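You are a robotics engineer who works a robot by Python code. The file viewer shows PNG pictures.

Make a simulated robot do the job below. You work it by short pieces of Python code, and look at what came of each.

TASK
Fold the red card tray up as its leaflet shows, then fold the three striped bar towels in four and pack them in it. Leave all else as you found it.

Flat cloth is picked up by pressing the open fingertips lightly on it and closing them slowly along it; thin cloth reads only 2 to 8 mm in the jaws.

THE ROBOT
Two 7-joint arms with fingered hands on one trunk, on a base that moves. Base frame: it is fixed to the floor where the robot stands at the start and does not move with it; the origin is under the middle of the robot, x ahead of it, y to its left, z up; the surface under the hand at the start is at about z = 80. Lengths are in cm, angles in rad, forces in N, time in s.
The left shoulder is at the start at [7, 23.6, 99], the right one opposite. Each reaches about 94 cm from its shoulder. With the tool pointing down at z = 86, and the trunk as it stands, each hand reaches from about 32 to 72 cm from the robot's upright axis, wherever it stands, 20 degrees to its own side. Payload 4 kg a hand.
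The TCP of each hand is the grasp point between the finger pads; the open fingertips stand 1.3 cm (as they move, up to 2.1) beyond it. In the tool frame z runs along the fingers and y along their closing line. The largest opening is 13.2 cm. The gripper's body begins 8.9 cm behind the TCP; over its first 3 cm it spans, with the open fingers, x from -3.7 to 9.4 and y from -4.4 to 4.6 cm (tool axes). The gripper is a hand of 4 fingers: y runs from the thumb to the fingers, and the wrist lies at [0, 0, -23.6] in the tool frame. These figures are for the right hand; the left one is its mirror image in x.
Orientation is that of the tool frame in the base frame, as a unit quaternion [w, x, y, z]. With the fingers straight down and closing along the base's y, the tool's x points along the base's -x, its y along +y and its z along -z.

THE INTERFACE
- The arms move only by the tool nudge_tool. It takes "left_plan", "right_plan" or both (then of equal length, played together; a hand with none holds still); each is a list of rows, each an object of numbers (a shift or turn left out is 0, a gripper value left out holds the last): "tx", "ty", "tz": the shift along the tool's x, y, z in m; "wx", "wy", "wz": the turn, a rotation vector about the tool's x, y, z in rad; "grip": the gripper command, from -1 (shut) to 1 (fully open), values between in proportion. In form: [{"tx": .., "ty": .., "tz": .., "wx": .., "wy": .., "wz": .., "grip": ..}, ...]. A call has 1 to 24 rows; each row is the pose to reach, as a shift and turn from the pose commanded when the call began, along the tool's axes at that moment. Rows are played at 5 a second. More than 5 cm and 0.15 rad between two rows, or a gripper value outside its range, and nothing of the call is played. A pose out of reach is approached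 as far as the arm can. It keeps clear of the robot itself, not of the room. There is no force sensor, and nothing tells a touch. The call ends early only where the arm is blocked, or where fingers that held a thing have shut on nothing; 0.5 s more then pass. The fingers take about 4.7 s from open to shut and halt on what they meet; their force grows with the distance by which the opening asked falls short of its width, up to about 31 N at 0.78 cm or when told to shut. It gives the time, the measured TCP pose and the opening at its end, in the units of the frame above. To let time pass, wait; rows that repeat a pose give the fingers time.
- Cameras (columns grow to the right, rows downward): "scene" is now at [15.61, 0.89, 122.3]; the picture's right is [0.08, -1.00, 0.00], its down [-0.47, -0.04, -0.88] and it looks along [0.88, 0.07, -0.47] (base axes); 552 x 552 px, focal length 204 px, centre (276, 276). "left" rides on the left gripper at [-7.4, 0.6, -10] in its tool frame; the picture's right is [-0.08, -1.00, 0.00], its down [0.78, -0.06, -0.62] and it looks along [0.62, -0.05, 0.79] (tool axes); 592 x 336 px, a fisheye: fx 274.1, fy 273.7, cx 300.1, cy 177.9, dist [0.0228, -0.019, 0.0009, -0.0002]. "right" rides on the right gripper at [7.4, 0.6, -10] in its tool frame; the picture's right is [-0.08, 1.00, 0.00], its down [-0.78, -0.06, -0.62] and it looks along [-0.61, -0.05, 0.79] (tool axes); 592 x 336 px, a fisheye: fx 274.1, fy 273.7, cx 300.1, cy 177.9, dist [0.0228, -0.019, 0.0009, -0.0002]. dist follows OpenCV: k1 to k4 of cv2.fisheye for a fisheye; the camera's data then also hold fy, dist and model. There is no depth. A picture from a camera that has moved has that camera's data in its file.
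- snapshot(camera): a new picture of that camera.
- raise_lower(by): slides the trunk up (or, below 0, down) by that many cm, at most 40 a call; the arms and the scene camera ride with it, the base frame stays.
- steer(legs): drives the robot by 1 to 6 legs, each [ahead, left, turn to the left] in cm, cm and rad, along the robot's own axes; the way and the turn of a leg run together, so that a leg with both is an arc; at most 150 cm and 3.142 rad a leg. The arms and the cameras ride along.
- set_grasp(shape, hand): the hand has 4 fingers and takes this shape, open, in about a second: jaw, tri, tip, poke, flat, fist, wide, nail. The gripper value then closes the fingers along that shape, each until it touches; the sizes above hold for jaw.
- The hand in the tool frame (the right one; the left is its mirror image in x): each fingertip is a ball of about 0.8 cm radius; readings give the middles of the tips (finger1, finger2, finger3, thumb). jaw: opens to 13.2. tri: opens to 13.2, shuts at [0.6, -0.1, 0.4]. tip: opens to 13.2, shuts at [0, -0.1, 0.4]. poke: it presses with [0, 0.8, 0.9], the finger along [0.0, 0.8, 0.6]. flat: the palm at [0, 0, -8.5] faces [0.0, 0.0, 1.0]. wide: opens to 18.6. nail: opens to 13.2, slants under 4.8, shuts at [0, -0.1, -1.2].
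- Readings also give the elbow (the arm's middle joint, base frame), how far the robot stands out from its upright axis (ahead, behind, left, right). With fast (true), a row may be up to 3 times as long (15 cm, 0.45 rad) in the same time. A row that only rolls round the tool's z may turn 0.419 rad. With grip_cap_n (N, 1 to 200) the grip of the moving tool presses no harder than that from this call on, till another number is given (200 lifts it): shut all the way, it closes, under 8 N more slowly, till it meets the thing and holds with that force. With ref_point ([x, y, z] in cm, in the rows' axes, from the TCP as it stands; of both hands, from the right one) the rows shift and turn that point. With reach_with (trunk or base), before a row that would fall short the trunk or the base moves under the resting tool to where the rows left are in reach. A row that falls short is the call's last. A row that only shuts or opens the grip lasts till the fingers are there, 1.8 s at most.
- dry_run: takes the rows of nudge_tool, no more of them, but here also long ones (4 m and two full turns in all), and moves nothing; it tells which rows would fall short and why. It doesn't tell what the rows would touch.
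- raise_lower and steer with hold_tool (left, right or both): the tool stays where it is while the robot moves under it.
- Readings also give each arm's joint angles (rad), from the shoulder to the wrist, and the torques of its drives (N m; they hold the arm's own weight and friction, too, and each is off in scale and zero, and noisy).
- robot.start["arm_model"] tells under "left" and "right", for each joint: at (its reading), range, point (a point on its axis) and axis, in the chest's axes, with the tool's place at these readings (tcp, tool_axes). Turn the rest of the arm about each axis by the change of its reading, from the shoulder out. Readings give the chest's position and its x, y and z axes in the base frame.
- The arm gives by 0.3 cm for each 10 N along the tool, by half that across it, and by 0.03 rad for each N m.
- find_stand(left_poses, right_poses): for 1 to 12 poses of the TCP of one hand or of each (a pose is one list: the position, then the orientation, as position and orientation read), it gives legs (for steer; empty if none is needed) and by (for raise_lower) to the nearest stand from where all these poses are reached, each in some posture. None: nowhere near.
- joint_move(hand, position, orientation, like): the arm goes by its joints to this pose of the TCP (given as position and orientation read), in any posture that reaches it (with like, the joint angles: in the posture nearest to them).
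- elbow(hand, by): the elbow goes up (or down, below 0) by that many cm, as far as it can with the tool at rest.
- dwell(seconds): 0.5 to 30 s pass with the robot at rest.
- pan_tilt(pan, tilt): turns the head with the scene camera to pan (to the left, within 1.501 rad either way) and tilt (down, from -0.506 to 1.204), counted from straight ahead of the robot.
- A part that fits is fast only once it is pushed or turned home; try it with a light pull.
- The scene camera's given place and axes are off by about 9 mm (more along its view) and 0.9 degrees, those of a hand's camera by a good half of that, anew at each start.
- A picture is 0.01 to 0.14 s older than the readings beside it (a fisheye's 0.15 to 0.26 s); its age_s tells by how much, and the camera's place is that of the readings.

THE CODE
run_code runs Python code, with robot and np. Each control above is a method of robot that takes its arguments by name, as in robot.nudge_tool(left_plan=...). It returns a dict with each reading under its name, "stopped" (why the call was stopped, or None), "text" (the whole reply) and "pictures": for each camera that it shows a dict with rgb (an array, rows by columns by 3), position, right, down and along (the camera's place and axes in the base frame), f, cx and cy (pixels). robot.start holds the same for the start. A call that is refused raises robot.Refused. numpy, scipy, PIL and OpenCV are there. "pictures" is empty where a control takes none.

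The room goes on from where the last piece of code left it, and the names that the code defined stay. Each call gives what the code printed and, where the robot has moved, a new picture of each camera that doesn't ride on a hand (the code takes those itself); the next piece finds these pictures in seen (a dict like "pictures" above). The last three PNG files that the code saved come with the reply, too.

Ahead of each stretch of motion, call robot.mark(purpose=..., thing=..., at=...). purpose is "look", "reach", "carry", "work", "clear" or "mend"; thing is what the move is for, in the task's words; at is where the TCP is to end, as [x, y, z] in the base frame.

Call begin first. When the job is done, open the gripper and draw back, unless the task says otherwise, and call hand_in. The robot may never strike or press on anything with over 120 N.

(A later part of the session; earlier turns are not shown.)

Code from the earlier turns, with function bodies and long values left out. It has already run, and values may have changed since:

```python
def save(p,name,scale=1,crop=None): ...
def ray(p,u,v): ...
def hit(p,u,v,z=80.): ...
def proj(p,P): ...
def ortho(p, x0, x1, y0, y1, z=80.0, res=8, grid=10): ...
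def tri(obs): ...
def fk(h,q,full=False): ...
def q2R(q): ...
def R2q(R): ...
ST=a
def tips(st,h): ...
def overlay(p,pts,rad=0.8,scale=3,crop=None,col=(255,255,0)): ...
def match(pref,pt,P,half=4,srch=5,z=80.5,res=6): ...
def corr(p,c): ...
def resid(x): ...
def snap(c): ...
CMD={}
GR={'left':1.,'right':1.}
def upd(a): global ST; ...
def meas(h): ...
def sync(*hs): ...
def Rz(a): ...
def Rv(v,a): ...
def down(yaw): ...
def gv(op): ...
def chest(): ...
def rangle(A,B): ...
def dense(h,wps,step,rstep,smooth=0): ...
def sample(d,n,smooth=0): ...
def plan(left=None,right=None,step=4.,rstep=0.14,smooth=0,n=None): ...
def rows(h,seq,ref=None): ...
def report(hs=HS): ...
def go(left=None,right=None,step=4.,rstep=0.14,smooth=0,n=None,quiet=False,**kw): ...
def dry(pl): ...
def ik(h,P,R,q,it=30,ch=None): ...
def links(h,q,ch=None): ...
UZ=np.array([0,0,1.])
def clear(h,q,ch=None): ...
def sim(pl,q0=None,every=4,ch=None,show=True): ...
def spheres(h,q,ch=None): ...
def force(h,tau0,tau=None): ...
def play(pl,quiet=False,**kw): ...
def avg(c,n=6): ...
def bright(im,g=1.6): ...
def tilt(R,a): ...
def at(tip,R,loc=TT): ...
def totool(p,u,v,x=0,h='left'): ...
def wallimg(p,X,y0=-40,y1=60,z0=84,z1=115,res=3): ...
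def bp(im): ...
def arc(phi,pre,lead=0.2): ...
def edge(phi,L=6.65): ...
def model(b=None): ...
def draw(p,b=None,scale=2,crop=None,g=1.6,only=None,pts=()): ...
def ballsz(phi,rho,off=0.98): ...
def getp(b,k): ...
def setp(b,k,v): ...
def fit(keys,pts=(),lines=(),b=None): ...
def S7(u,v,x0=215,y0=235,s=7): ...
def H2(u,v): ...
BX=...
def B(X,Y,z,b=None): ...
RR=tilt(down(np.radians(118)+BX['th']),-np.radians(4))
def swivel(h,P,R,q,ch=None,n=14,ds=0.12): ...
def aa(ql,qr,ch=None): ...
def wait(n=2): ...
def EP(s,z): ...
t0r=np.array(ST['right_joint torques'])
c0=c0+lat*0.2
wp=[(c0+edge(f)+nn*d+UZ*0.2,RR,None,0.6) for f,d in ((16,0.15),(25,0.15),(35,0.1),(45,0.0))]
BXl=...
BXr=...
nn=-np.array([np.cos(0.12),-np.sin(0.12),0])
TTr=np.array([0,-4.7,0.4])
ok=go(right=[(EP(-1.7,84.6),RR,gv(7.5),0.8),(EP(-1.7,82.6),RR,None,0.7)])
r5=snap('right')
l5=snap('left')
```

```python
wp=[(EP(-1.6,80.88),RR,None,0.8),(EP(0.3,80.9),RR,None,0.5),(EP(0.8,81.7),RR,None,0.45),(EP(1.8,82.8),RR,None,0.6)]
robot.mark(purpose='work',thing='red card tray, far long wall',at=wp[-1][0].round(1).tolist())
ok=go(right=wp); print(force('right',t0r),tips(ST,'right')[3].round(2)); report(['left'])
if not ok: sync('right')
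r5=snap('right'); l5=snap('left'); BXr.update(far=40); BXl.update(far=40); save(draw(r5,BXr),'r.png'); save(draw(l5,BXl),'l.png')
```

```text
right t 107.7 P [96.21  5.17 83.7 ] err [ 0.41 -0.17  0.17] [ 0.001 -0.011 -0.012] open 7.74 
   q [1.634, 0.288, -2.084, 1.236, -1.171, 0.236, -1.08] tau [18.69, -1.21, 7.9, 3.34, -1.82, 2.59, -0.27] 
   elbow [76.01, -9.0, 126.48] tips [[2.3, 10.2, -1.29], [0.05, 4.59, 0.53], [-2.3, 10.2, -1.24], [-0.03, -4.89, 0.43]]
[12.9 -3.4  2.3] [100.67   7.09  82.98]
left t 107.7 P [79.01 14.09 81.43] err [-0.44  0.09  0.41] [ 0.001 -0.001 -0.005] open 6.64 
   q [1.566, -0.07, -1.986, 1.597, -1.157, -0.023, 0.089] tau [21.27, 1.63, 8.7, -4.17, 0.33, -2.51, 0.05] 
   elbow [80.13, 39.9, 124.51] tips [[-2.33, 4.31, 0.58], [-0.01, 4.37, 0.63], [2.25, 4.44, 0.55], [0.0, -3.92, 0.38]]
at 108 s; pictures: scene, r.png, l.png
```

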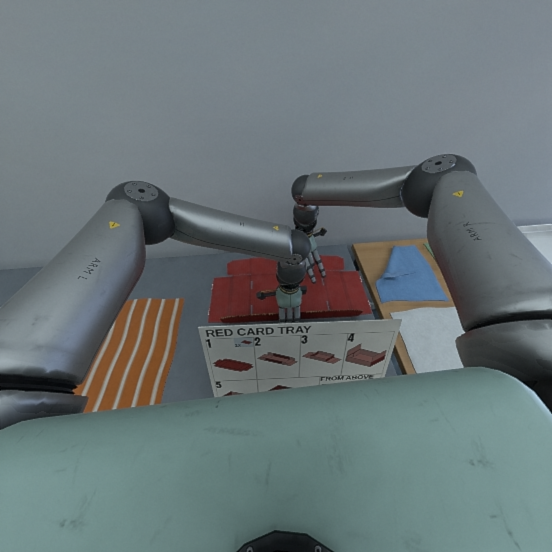

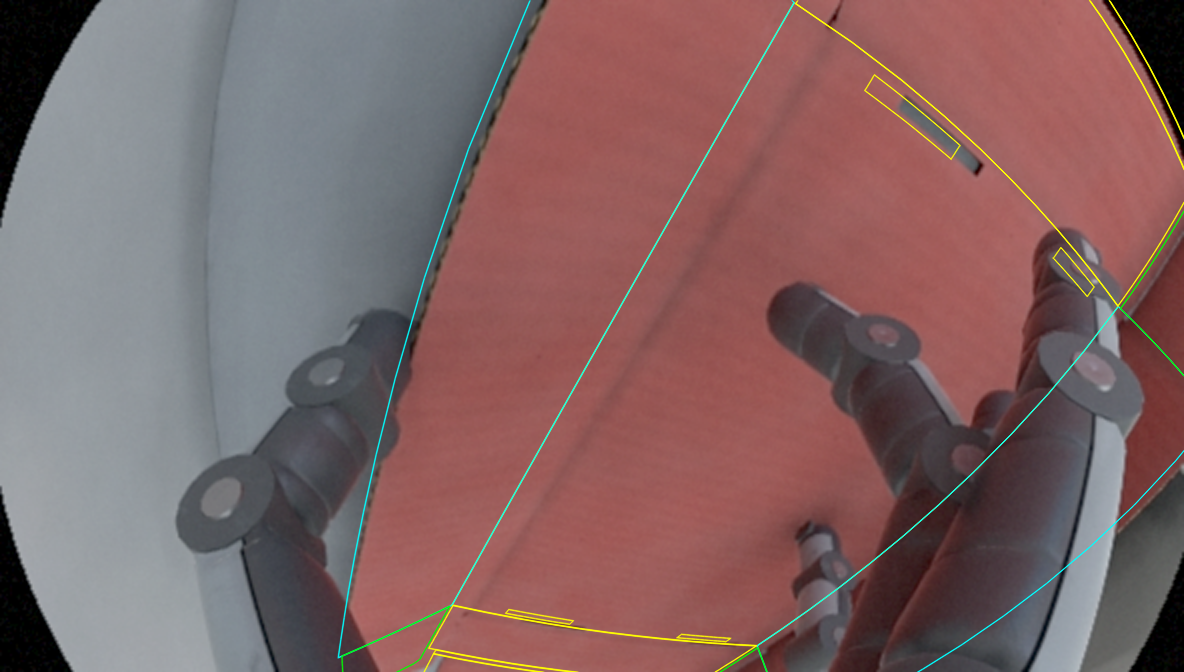

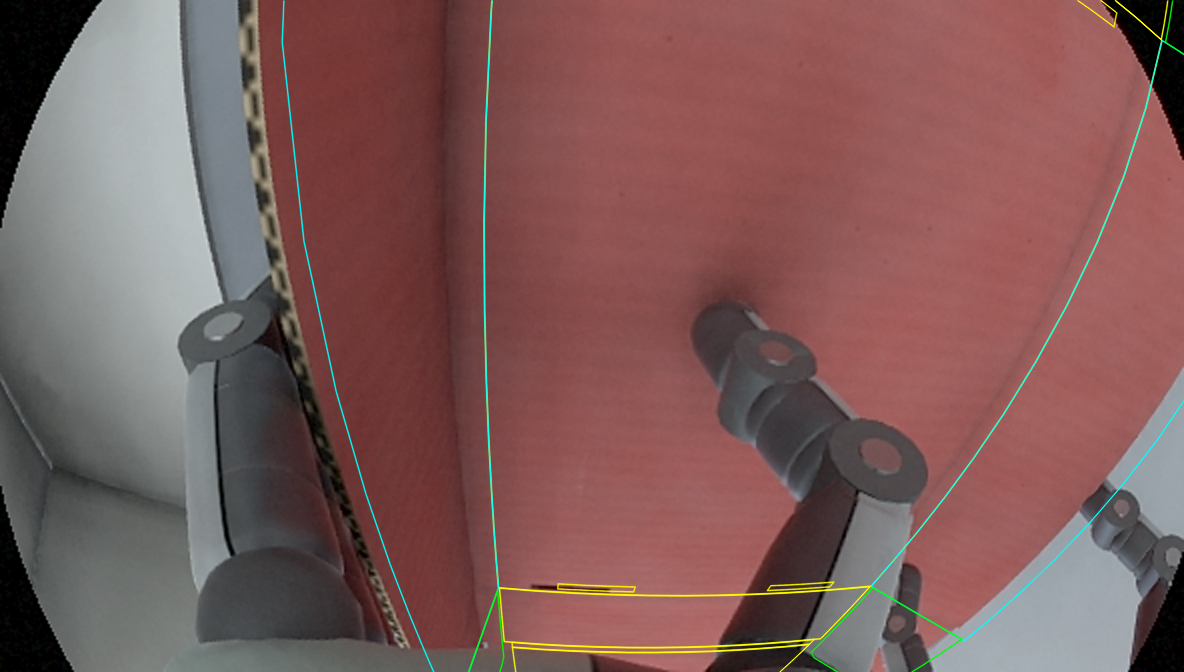

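```python
lat=np.array([-nn[1],nn[0],0])
wp=[(EP(s,z)+lat*d,RR,None,0.8) for s,z,d in ((2.6,84.15,0.1),(3.95,85.0,0.3),(5.5,85.4,0.6),(7.0,85.4,0.9),(8.7,85.3,1.2))]
pl=plan(right=wp); sim(pl,every=3)
robot.mark(purpose='work',thing='red card tray, far long wall',at=wp[-1][0].round(1).tolist())
ok=play(pl); print(force('right',t0r),tips(ST,'right')[3].round(2)); report(['left'])
if not ok: sync('right')
r5=snap('right'); l5=snap('left'); BXr.update(far=110,x=85); BXl.update(far=110,x=85.2); save(draw(r5,BXr),'r.png'); save(draw(l5,BXl),'l.png')
```

```text
2 right [ 1.66  0.32 -2.07  1.32 -1.2   0.23 -1.05] e0.000 elbow [ 76. -10. 127.] clr [13.7  8.8 12.4]
5 right [ 1.68  0.37 -2.05  1.44 -1.21  0.2  -1.  ] e0.000 elbow [ 75. -12. 128.] clr [14.1 10.8 13.2]
8 right [ 1.69  0.42 -2.04  1.54 -1.21  0.16 -0.95] e0.000 elbow [ 74. -13. 128.] clr [14.3 13.  13.3]
10 right [ 1.69  0.45 -2.03  1.61 -1.21  0.13 -0.92] e0.000 elbow [ 74. -14. 128.] clr [14.4 14.5 13.2]
rows 11 min leaflet/wall/table {'right': [13.3, 7.9, 11.3]} arm-arm 4.1 ikerr 0.000
right t 110.4 P [89.    4.95 86.07] err [ 0.2  -0.03  0.04] [ 0.    -0.008 -0.003] open 7.63 
   q [1.716, 0.452, -2.049, 1.632, -1.199, 0.14, -0.894] tau [19.0, -0.39, 8.63, 1.64, -0.84, 1.28, -0.15] 
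   elbow [73.82, -14.19, 128.81] tips [[2.3, 10.2, -1.29], [0.05, 4.59, 0.53], [-2.3, 10.2, -1.24], [0.02, -4.73, 0.37]]
[ 7.4 -1.8  4.8] [93.32  6.8  85.4 ]
left t 110.4 P [79.25 14.04 81.42] err [-0.2   0.04  0.4 ] [ 0.001 -0.004 -0.003] open 6.58 
   q [1.573, -0.068, -1.983, 1.597, -1.161, -0.017, 0.089] tau [19.94, 1.33, 8.54, -2.87, 0.13, -1.43, 0.02] 
   elbow [80.23, 39.9, 124.29] tips [[-2.27, 4.14, 0.65], [-0.04, 4.28, 0.59], [2.25, 4.44, 0.55], [-0.09, -4.07, 0.36]]
at 110 s; pictures: scene, r.png, l.png
```

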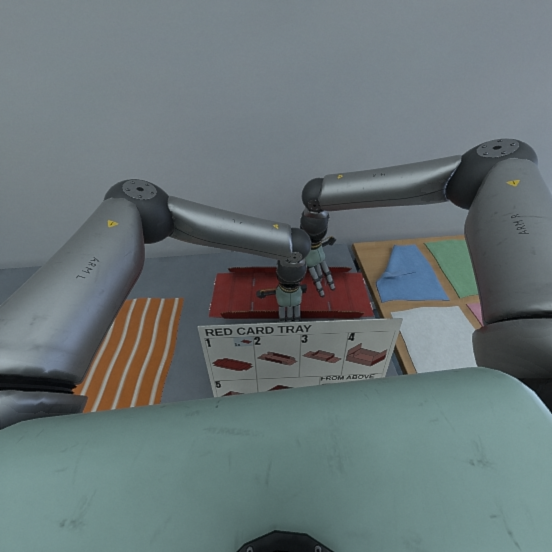

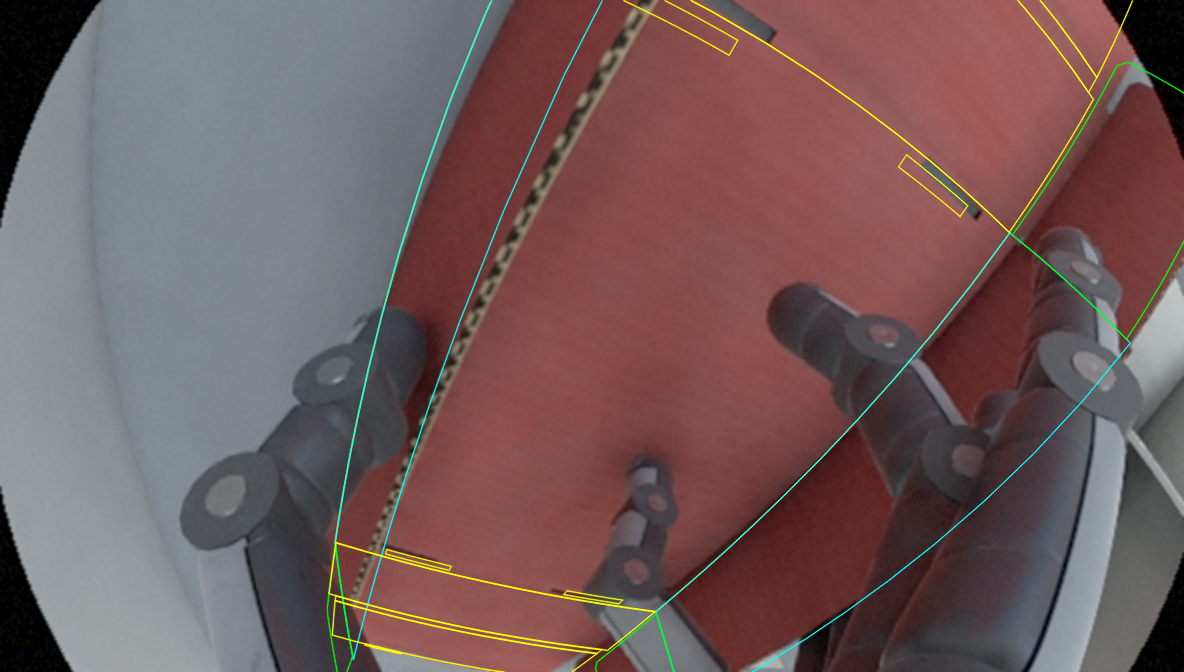

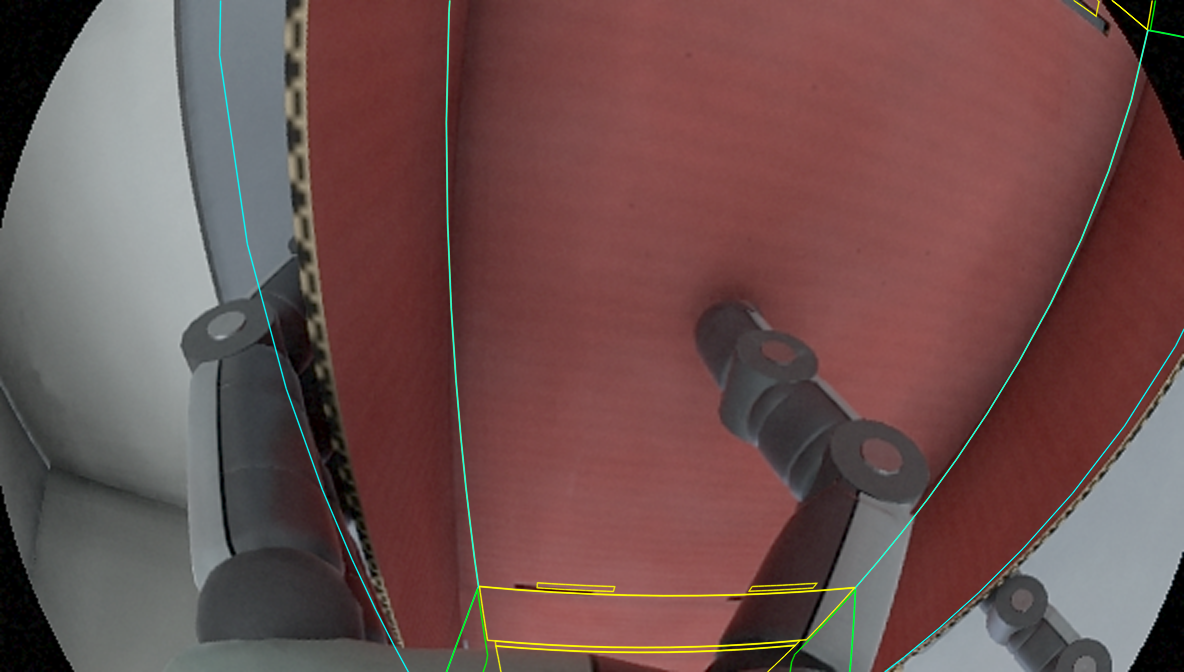

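```python
robot.mark(purpose='clear',thing='red card tray, far long wall',at=EP(1.8,84.8).round(1).tolist())
ok=go(right=[(EP(6.0,85.5)+lat*1.2,RR,None,1.0),(EP(3.6,85.1)+lat*1.2,RR,None,1.0),(EP(1.8,84.8)+lat*1.2,RR,None,1.0)]); report(['left'])
if not ok: sync('right')
r5=snap('right'); l5=snap('left'); BXr.update(far=68,x=85.6,th=-0.15,y=11.8); BXl.update(far=68,x=85.8,th=-0.15,y=11); save(draw(r5,BXr),'r.png'); save(draw(l5,BXl),'l.png')
```

```text
right t 112.2 P [95.59  4.14 85.54] err [-0.06 -0.01  0.01] [-0.     0.002  0.001] open 7.34 
   q [1.684, 0.323, -2.087, 1.293, -1.197, 0.262, -1.087] tau [24.02, 1.55, 8.91, -0.96, -0.09, -0.05, 0.11] 
   elbow [75.51, -10.2, 127.8] tips [[2.3, 10.2, -1.29], [0.05, 4.59, 0.53], [-2.3, 10.2, -1.24], [-0.05, -4.68, 0.29]]
left t 112.2 P [79.48 14.03 81.41] err [0.03 0.03 0.39] [ 0.001 -0.01   0.   ] open 6.28 
   q [1.573, -0.068, -1.983, 1.593, -1.161, -0.023, 0.091] tau [17.57, 0.04, 8.67, -0.95, -0.05, -0.1, -0.03] 
   elbow [80.23, 39.9, 124.29] tips [[-2.36, 3.95, 0.58], [0.02, 3.89, 0.61], [2.28, 4.13, 0.54], [-0.09, -4.07, 0.36]]
at 112 s; pictures: scene, r.png, l.png
```

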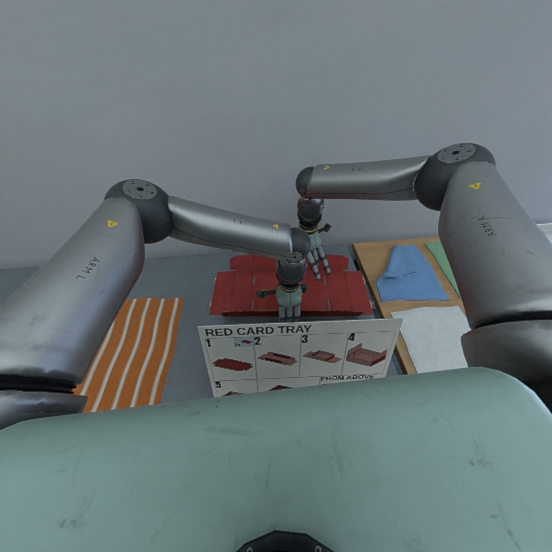

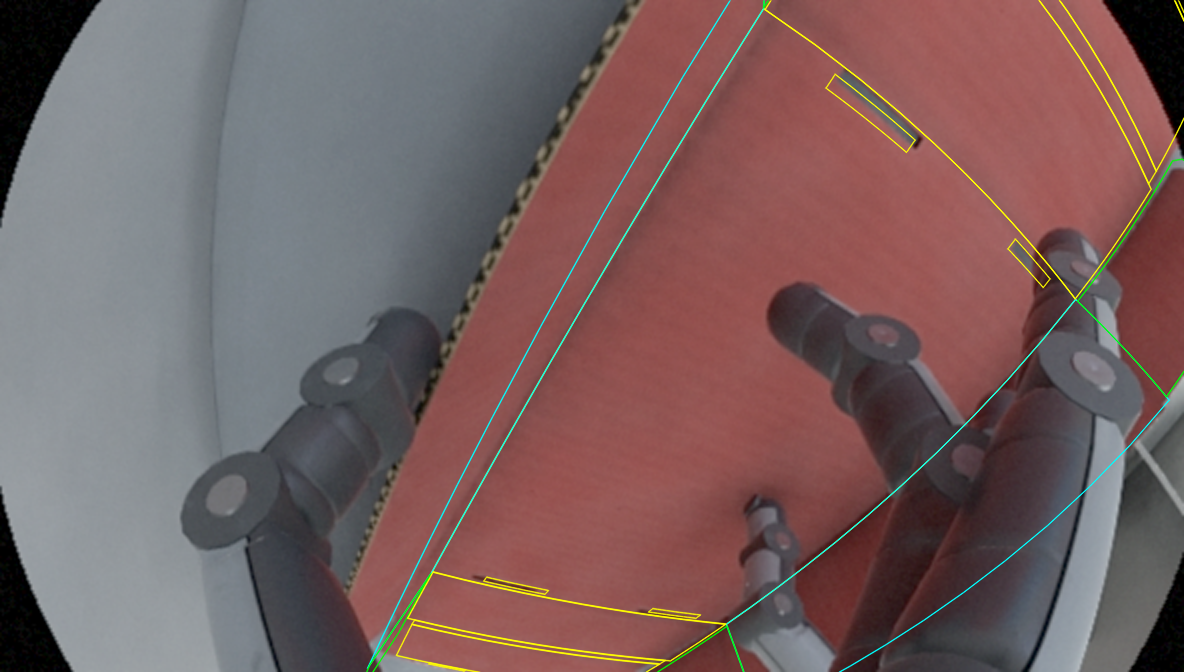

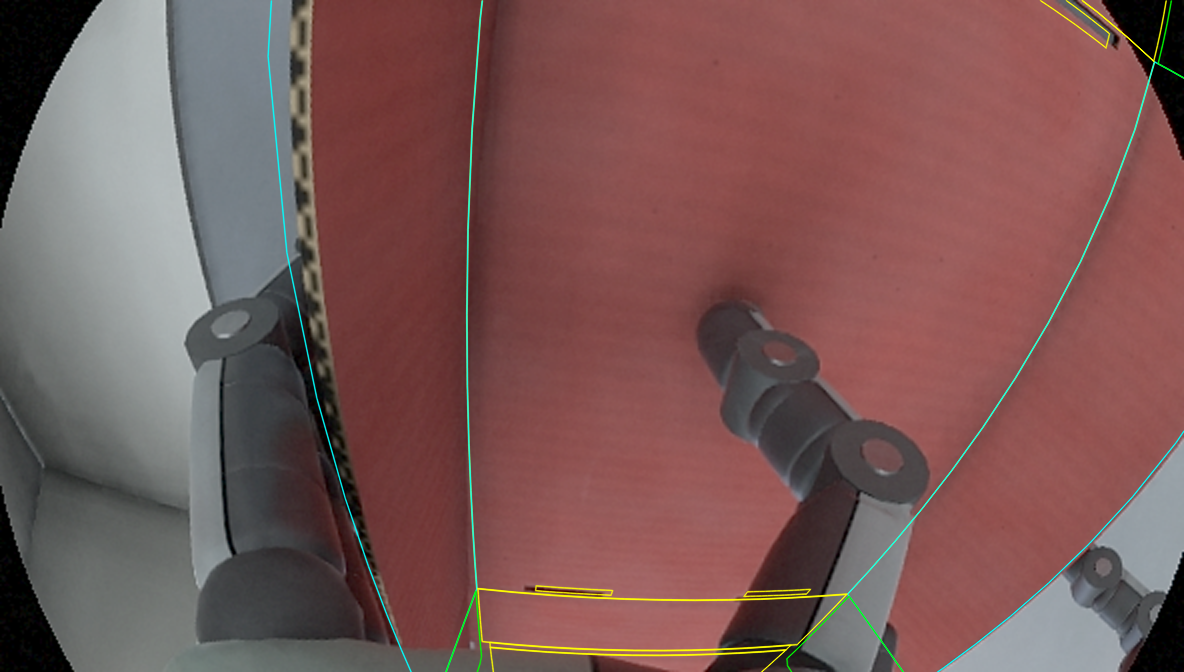

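```python
BXr=fit(['x','y','th','far'],b=BXr,pts=[(r5,'Rs1',3,*H2(843,70)),(r5,'Rs1',0,*H2(922,140)),(r5,'Ls1',3,*H2(474,577))],
  lines=[(r5,'far',1,2,*H2(637,2)),(r5,'far',1,2,*H2(500,245)),(r5,'far',1,2,*H2(355,580)),(r5,'base',2,3,*H2(810,565)),(r5,'base',2,3,*H2(890,495))])
BXl=fit(['x','y','th','far','near'],b=BXl,pts=[(l5,'Rs-1',3,*H2(526,588)),(l5,'Ls1',3,*H2(1120,40))],
  lines=[(l5,'far',1,2,*H2(1182,435)),(l5,'far',1,2,*H2(1060,570)),(l5,'far',1,2,*H2(945,665)),(l5,'near',0,3,*H2(492,20)),(l5,'near',0,3,*H2(473,400)),(l5,'near',1,2,*H2(302,10)),(l5,'near',1,2,*H2(383,600))])
print(tips(ST,'right')[3]); save(draw(r5,BXr),'r.png')
```

```text
{'x': 85.766, 'y': 11.717, 'th': -0.177, 'far': 55.653} res [ 0.6  0.5 -0.6 -0.3  0.4 -0.3  0.4 -0.5  0.1 -2.7 -0.8]
{'x': 85.884, 'y': 11.193, 'th': -0.18, 'far': 67.074, 'near': 79.714} res [ 0.9 -1.3 -1.6  0.1  0.1  0.3 -0.5  1.  -3.1 -0.1  0.3]
[99.82262896  6.05869882 84.91354415]
at 112 s; pictures: r.png
```

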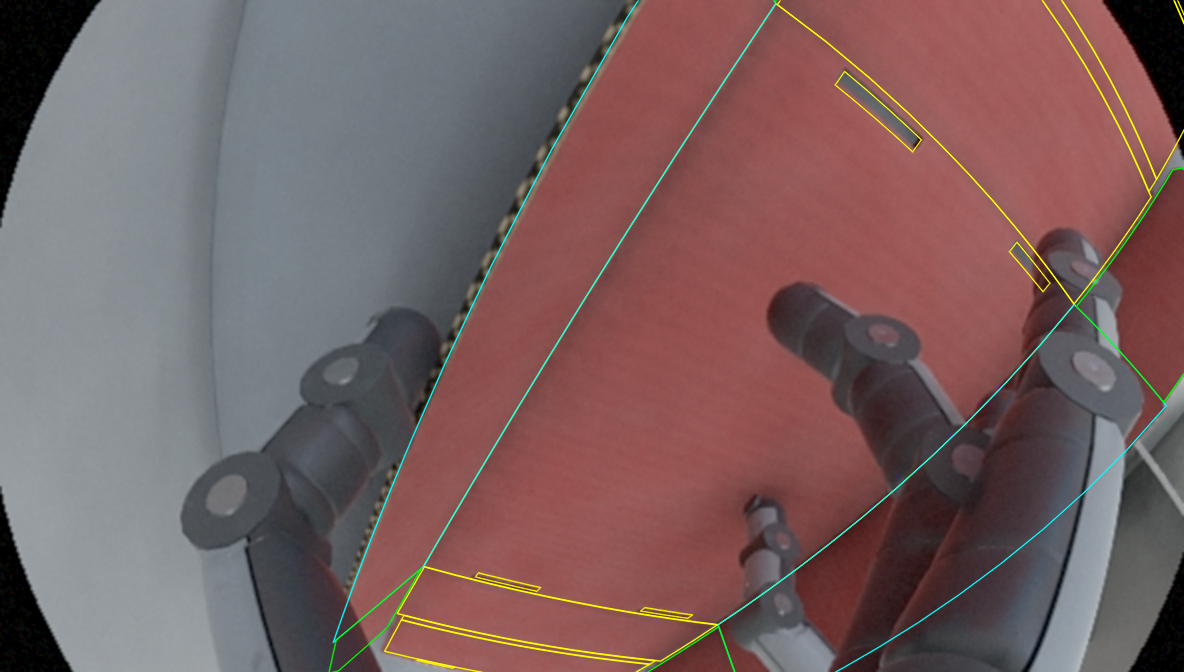

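```python
def wallball(b,sx,phi,rho,Y,shift=0,z0=80.2,off=0.95):
    f=np.radians(phi); return B(sx*(9.8+rho*np.cos(f)+off*np.sin(f)-shift),Y,z0+rho*np.sin(f)-off*np.cos(f),b)
def RRy(y): return tilt(down(np.radians(y)+BXr['th']),-np.radians(4))
wp=[(at(wallball(BXr,1,f,rho,-3.5,sh),RRy(y),TTr),RRy(y),None,1.0) for f,rho,sh,y in ((70,5.6,0.2,126),(90,5.3,0.6,129),(110,5.1,0.8,132),(130,4.9,0.7,135),(150,4.7,0.5,135))]
pl=plan(right=wp,smooth=1); sim(pl,show=False)
robot.mark(purpose='work',thing='red card tray, far long wall',at=wp[-1][0].round(1).tolist())
ok=play(pl); print(force('right',t0r),tips(ST,'right').round(2)); report(['left'])
if not ok: sync('right')
r5=snap('right'); l5=snap('left'); BXr.update(far=150); BXl.update(far=150); save(draw(r5,BXr),'r.png'); save(draw(l5,BXl),'l.png')
```

```text
rows 10 min leaflet/wall/table {'right': [13.8, 8.4, 11.3]} arm-arm 2.2 ikerr 0.000
right t 114.6 P [87.36  4.55 84.64] err [ 0.42 -0.05  0.54] [ 0.008 -0.028 -0.016] open 7.61 
   q [1.714, 0.48, -2.089, 1.714, -1.148, 0.075, -1.028] tau [11.89, -1.88, 6.68, 5.18, -0.44, 2.59, -0.38] 
   elbow [73.3, -15.2, 128.61] tips [[2.3, 10.2, -1.29], [0.05, 4.59, 0.53], [-2.3, 10.2, -1.24], [0.03, -4.94, 0.31]]
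[12.6 -5.1 14.8] [[80.22 -3.   86.39]
 [83.56  1.94 84.31]
 [77.65  0.82 86.29]
 [91.46  7.27 84.12]]
left t 114.6 P [79.24 14.09 81.4 ] err [-0.21  0.09  0.38] [ 0.004 -0.007 -0.003] open 6.35 
   q [1.573, -0.068, -1.983, 1.597, -1.161, -0.021, 0.089] tau [19.52, 1.43, 9.3, -2.65, 0.55, -1.3, 0.01] 
   elbow [80.21, 39.99, 124.3] tips [[-2.36, 3.95, 0.58], [-0.07, 4.1, 0.5], [2.28, 4.4, 0.5], [-0.09, -4.07, 0.36]]
at 115 s; pictures: scene, r.png, l.png
```

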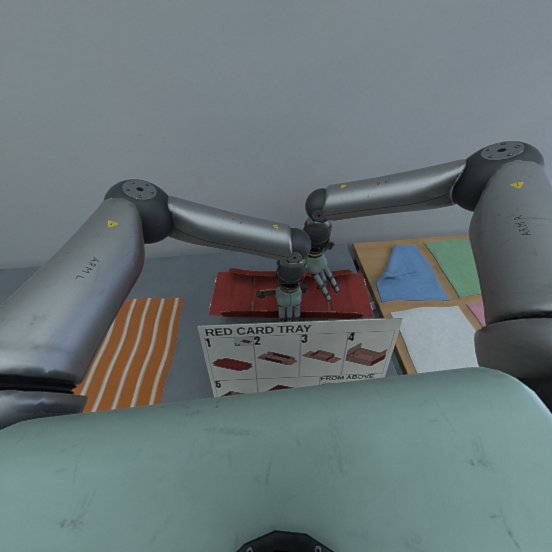

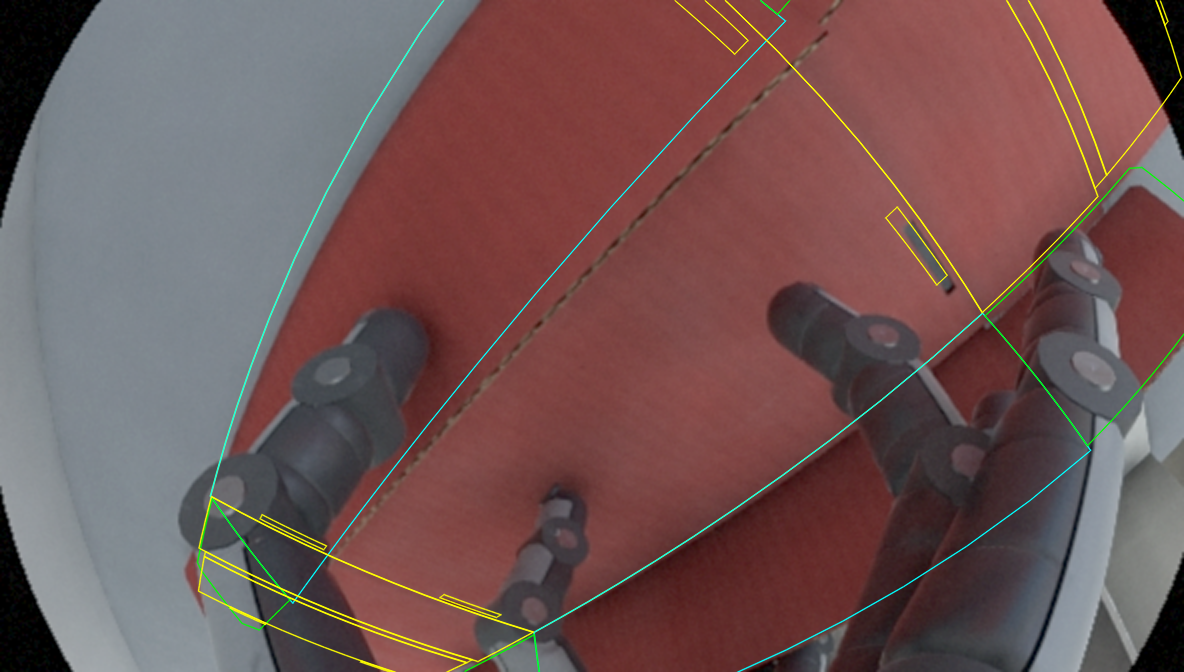

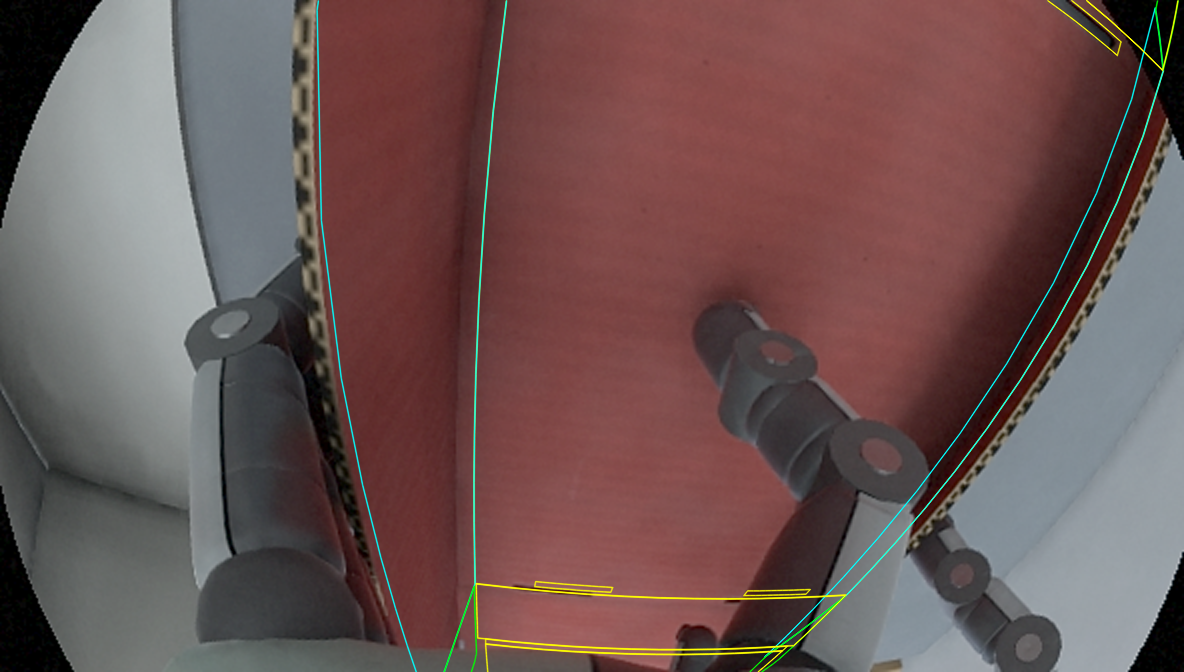

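```python
bb=fit(['x','y','th','far'],b=BXr,pts=[(r5,'Rs-1',0,*H2(908,222)),(r5,'Rs-1',3,*H2(956,287))],
  lines=[(r5,'far',1,2,*H2(820,38)),(r5,'far',1,2,*H2(580,283)),(r5,'far',1,2,*H2(360,522)),(r5,'base',2,3,*H2(700,530)),(r5,'base',2,3,*H2(850,430)),(r5,'far',0,3,*H2(478,2)),(r5,'far',0,3,*H2(290,300))])
Rw=RRy(135)
wp=[(at(wallball(BXr,1,f,rho,-3.5,sh),Rw,TTr),Rw,None,1.3) for f,rho,sh in ((130,5.0,0.4),(105,5.3,0.3),(80,5.6,0.1),(60,6.5,0))]+[(at(B(14.5,-5,89,BXr),Rw,TTr),Rw,None,1.5)]
robot.mark(purpose='clear',thing='red card tray, far long wall',at=wp[-1][0].round(1).tolist())
ok=go(right=wp,smooth=1); report(['left'])
if not ok: sync('right')
r5=snap('right'); l5=snap('left'); p5=snap('scene'); BXr.update(far=72); BXl.update(far=72); save(draw(r5,BXr),'r.png'); save(draw(l5,BXl),'l.png')
```

```text
{'x': 85.309, 'y': 11.65, 'th': -0.202, 'far': 148.616} res [ 1.2 -0.3 -0.6  0.8 -0.4  1.  -0.5  3.4  2.4  1.4  0.2]
right t 117.0 P [95.26  1.54 89.74] err [-0.07 -0.04  0.01] [ 0.002 -0.001 -0.001] open 7.5 
   q [1.782, 0.393, -2.101, 1.381, -1.23, 0.291, -1.283] tau [23.48, 0.3, 9.01, -1.9, -0.19, 0.02, 0.0] 
   elbow [74.31, -12.4, 130.89] tips [[2.3, 10.2, -1.29], [0.05, 4.59, 0.53], [-2.3, 10.2, -1.24], [0.01, -4.68, 0.4]]
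left t 117.0 P [79.46 14.03 81.4 ] err [0.01 0.03 0.38] [ 0.001 -0.01   0.   ] open 6.25 
   q [1.573, -0.068, -1.983, 1.593, -1.161, -0.021, 0.091] tau [17.96, 0.55, 9.1, -1.17, 0.07, -0.02, -0.01] 
   elbow [80.19, 39.89, 124.31] tips [[-2.36, 3.95, 0.58], [0.0, 3.95, 0.67], [2.33, 4.18, 0.59], [-0.09, -4.07, 0.36]]
at 117 s; pictures: scene, r.png, l.png
```

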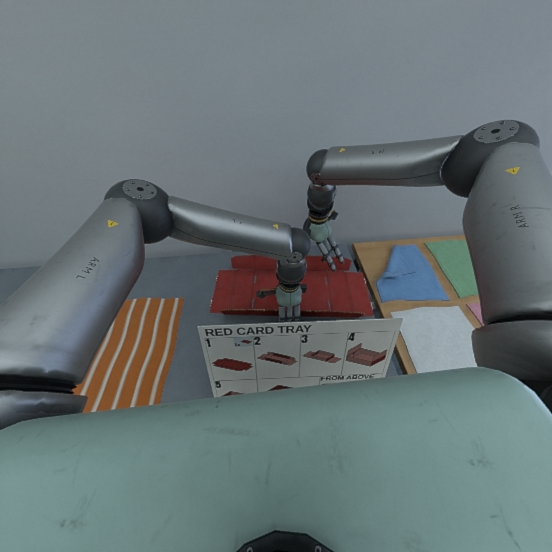

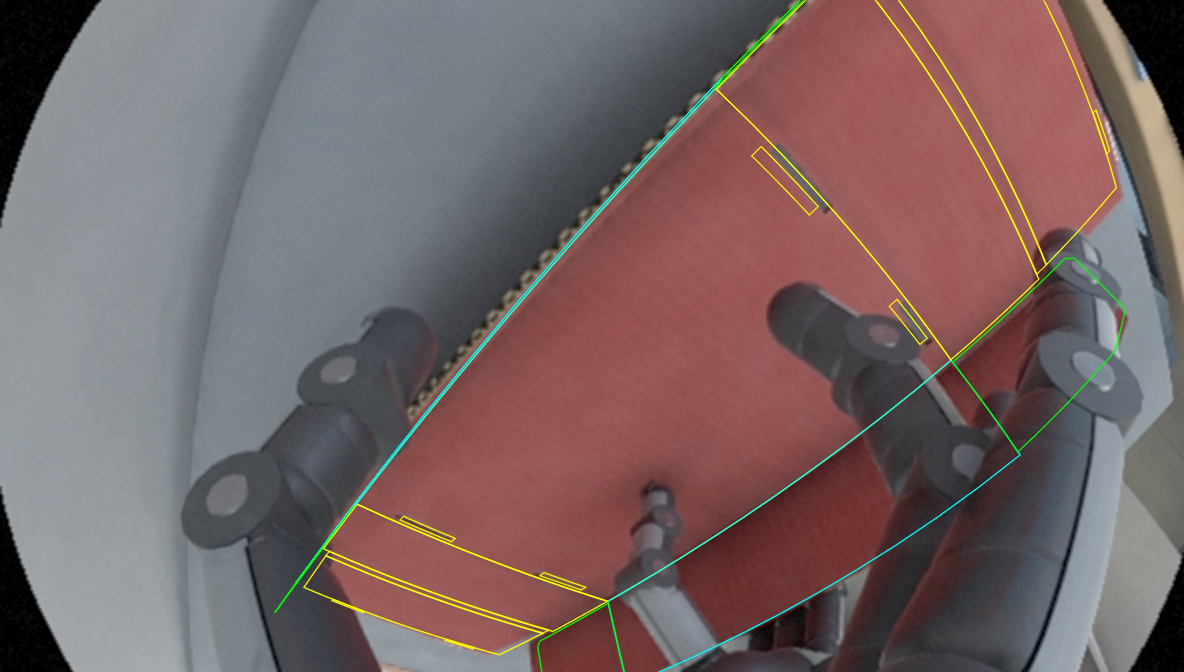

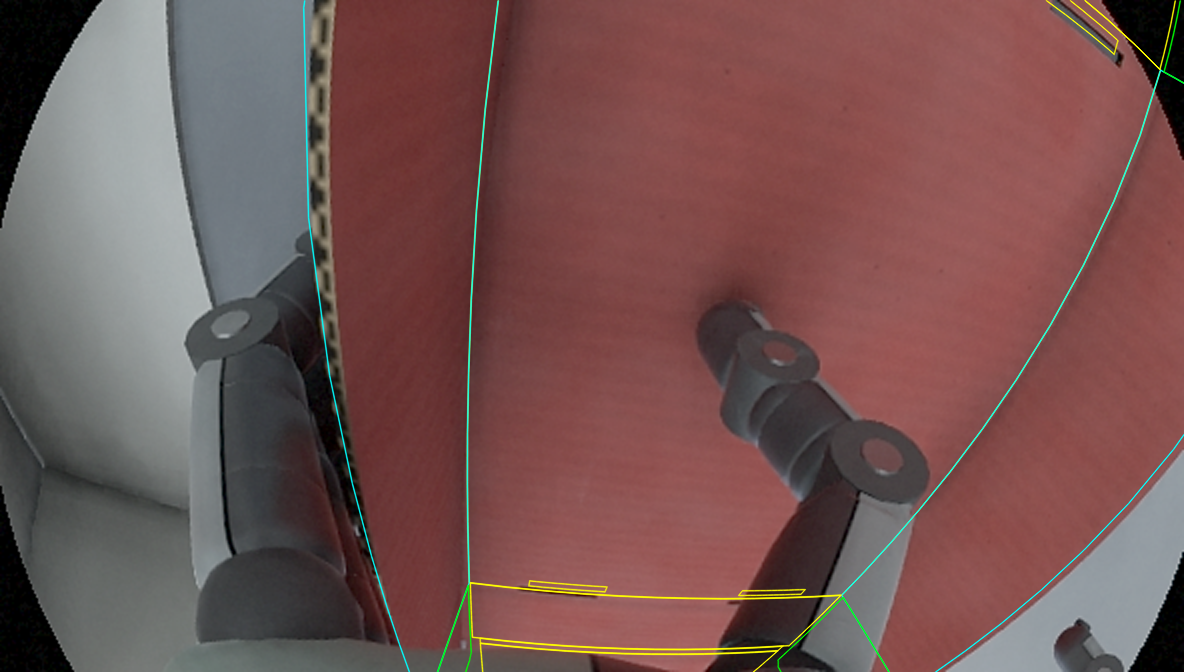

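```python
def totool(p,u,v,x,h):
    P,R=meas(h); o=R.T@(p['position']-P); d=R.T@ray(p,u,v); return (o+d*(x-o[0])/d[0])[1:].round(1)
for op,h,p,pts in ((13.2,'right',r5,[(975,233),(1031,343),(260,374),(243,487)]),(12,'right',r5,[(976,235),(1047,347),(265,373),(227,494)]),(7.5,'right',r5,[(905,229),(1029,341),(339,369),(227,493)]),
                   (4.9,'left',l5,[(355,232),(247,319),(743,348),(859,447)]),(0,'left',l5,[(440,232),(334,306),(660,340),(788,427)])):
    s=1 if h=='right' else -1
    print(op,[totool(p,*H2(*uv),x*s,h).tolist() for uv,x in zip(pts,(3.25,3.3,0.95,1.0))])
BXr=fit(['x','y','th','far'],b=BXr,pts=[(r5,'Rs1',3,*H2(776,146)),(r5,'Rs1',0,*H2(832,207)),(r5,'R2',2,*H2(1124,196)),(r5,'L2',2,*H2(497,662))],
  lines=[(r5,'far',1,2,*H2(700,97)),(r5,'far',1,2,*H2(500,312)),(r5,'base',2,3,*H2(690,552)),(r5,'base',2,3,*H2(850,438))])
BXl=fit(['x','y','th','near'],b=BXl,pts=[(l5,'Rs-1',3,*H2(520,589)),(l5,'Rs-1',0,*H2(597,595)),(l5,'Ls1',3,*H2(1124,58))],
  lines=[(l5,'near',0,3,*H2(506,20)),(l5,'near',0,3,*H2(472,400)),(l5,'near',1,2,*H2(321,10)),(l5,'near',1,2,*H2(378,600))])
```

```text
13.2 [[6.8, -2.2], [5.8, -5.2], [-6.8, -1.8], [-5.4, -4.9]]
12 [[6.8, -2.3], [6.0, -5.3], [-6.6, -1.8], [-5.7, -5.1]]
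7.5 [[5.5, -2.1], [5.7, -5.2], [-4.7, -1.8], [-5.7, -5.0]]
4.9 [[4.7, -1.5], [5.4, -4.8], [-3.6, -1.7], [-5.3, -4.7]]
0 [[2.9, -1.5], [4.0, -4.3], [-1.7, -1.6], [-3.9, -4.2]]
{'x': 85.501, 'y': 11.441, 'th': -0.196, 'far': 67.915} res [ 0.6  0.  -0.5  0.  -2.1 -0.6 -0.1 -4.5 -0.   0.   0.1  2.8]
{'x': 85.878, 'y': 10.914, 'th': -0.207, 'near': 78.984} res [ 0.6 -1.7  0.  -1.2 -1.7  0.4  0.9 -2.5 -0.3  0.9]
at 117 s; pictures: none, as the robot has not moved
```

```python
BX.update(x=85.75,y=11.1,th=-0.2,near=75,far=68,z=80.15)
Rg=down(np.pi/2+BX['th']); YH=2.0
robot.mark(purpose='reach',thing='red card tray, near long wall',at=B(-10.25,YH,82.3).round(1).tolist())
go(left=[(CMD['left'][0]+[-0.6,0,1.1],None,None,0.7),(B(-10.25,YH,82.3),Rg,gv(6),1.0),(None,None,-1)],grip_cap_n=16)
BT=dict(BX); BT.update(x=89.3,y=14.0,th=-0.078)
R0=down(BT['th'])
robot.mark(purpose='carry',thing='red card tray',at=B(-10.25,YH,82.35,BT).round(1).tolist())
pl=plan(left=[(B(-10.25,YH,82.35,BT),down(np.pi/2+BT['th']))],right=[([93,-6,93],down(np.radians(90)),gv(10)),(B(-4,-28,93,BT),R0,1)],smooth=1); sim(pl,every=6)
```

```text
left t 123.4 P [76.15 15.1  82.59] err [0.05 0.   0.29] [ 0.002 -0.009  0.   ] open 0.55 
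   q [1.597, -0.047, -1.969, 1.738, -1.178, -0.051, 0.08] tau [17.06, 0.08, 9.58, -1.01, -0.02, -0.02, -0.05] 
   elbow [80.3, 40.59, 125.19] tips [[-2.27, 1.08, 0.37], [-0.02, 1.04, 0.41], [2.29, 1.03, 0.38], [0.04, -0.67, 0.17]]
5 left [ 1.59 -0.02 -1.97  1.71 -1.17 -0.04  0.07] e0.000 elbow [ 81.  41. 125.] clr [ 8.2 25.1  9.5]
5 right [ 1.82  0.71 -2.    1.59 -1.3   0.18 -0.61] e0.000 elbow [ 69. -22. 131.] clr [16.4 11.9 20.2]
11 left [ 1.59 -0.   -1.97  1.7  -1.17 -0.03  0.08] e0.000 elbow [ 81.  42. 125.] clr [ 8.9 25.   9.5]
11 right [ 1.79  0.9  -1.93  1.76 -1.37  0.1   0.18] e0.000 elbow [ 64. -26. 130.] clr [16.9 16.4 20.2]
16 left [ 1.59  0.02 -1.97  1.68 -1.17 -0.03  0.09] e0.000 elbow [ 81.  43. 125.] clr [ 9.3 25.   9.5]
16 right [ 1.78  1.05 -1.89  1.88 -1.41  0.06  0.81] e0.000 elbow [ 60. -29. 129.] clr [13.9 20.1 20.2]
rows 17 min leaflet/wall/table {'left': [7.4, 25.0, 9.5], 'right': [13.9, 7.8, 17.6]} arm-arm 13.2 ikerr 0.000
at 123 s; pictures: scene
```

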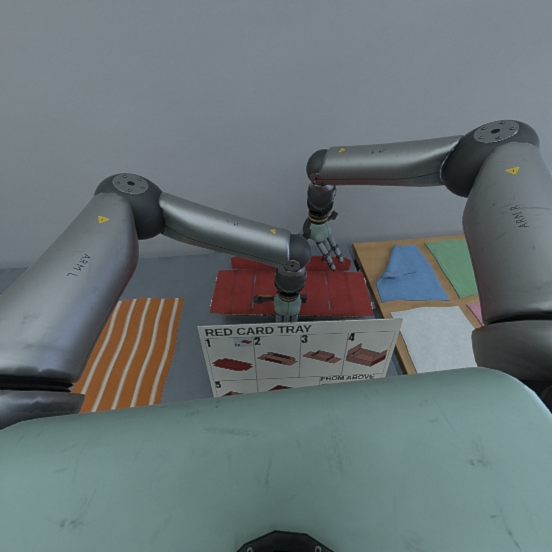

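```python
sync('left')
upd(robot.set_grasp(shape='wide',hand='right')); GR['right']=1.; print(ST['right_fingertips'],ST['right_opening'])
rw=snap('right'); save(bright(rw,1.5),'b.png',2)
PLg=B(-10.25,YH,82.55,BT)
pl=plan(left=[(PLg,down(np.pi/2+BT['th']))],right=[([92,-6,92.5],down(np.radians(85)),0.6),(B(-9,-28,91,BT),R0,0.3)],smooth=1); sim(pl,show=False)
play(pl); BX.update(BT)
r5=snap('right'); l5=snap('left'); p5=snap('scene'); save(draw(r5),'r.png'); save(draw(l5),'l.png')
```

```text
[[2.24, 10.1, -1.11], [0.03, 10.0, -1.13], [-2.23, 10.21, -1.28], [0.01, -9.83, -1.08]] 15.06
rows 17 min leaflet/wall/table {'left': [7.3, 25.0, 9.7], 'right': [10.0, 7.9, 17.4]} arm-arm 13.0 ikerr 0.000
left t 128.3 P [79.18 16.76 82.56] err [-0.06 -0.03  0.01] [-0.    -0.003  0.   ] open 0.46 
   q [1.593, 0.019, -1.967, 1.698, -1.173, -0.033, 0.098] tau [18.75, 0.71, 9.77, -0.91, -0.11, 0.03, -0.02] 
   elbow [80.71, 42.89, 125.1] tips [[-2.32, 0.85, 0.46], [0.04, 0.91, 0.35], [2.28, 0.97, 0.6], [-0.02, -0.67, 0.19]]
right t 128.3 P [ 78.05 -13.21  91.01] err [-0.1   0.    0.01] [ 0.004 -0.006 -0.   ] open 12.1 
   q [1.881, 1.143, -2.059, 2.077, -1.326, 0.007, 0.902] tau [13.87, -3.22, 9.95, 0.14, 0.03, 0.1, 0.0] 
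   elbow [56.59, -30.81, 129.3] tips [[2.29, 6.7, 0.59], [0.0, 6.54, 0.59], [-2.34, 6.69, 0.64], [0.01, -6.44, 0.47]]
at 128 s; pictures: scene, b.png, r.png, l.png
```

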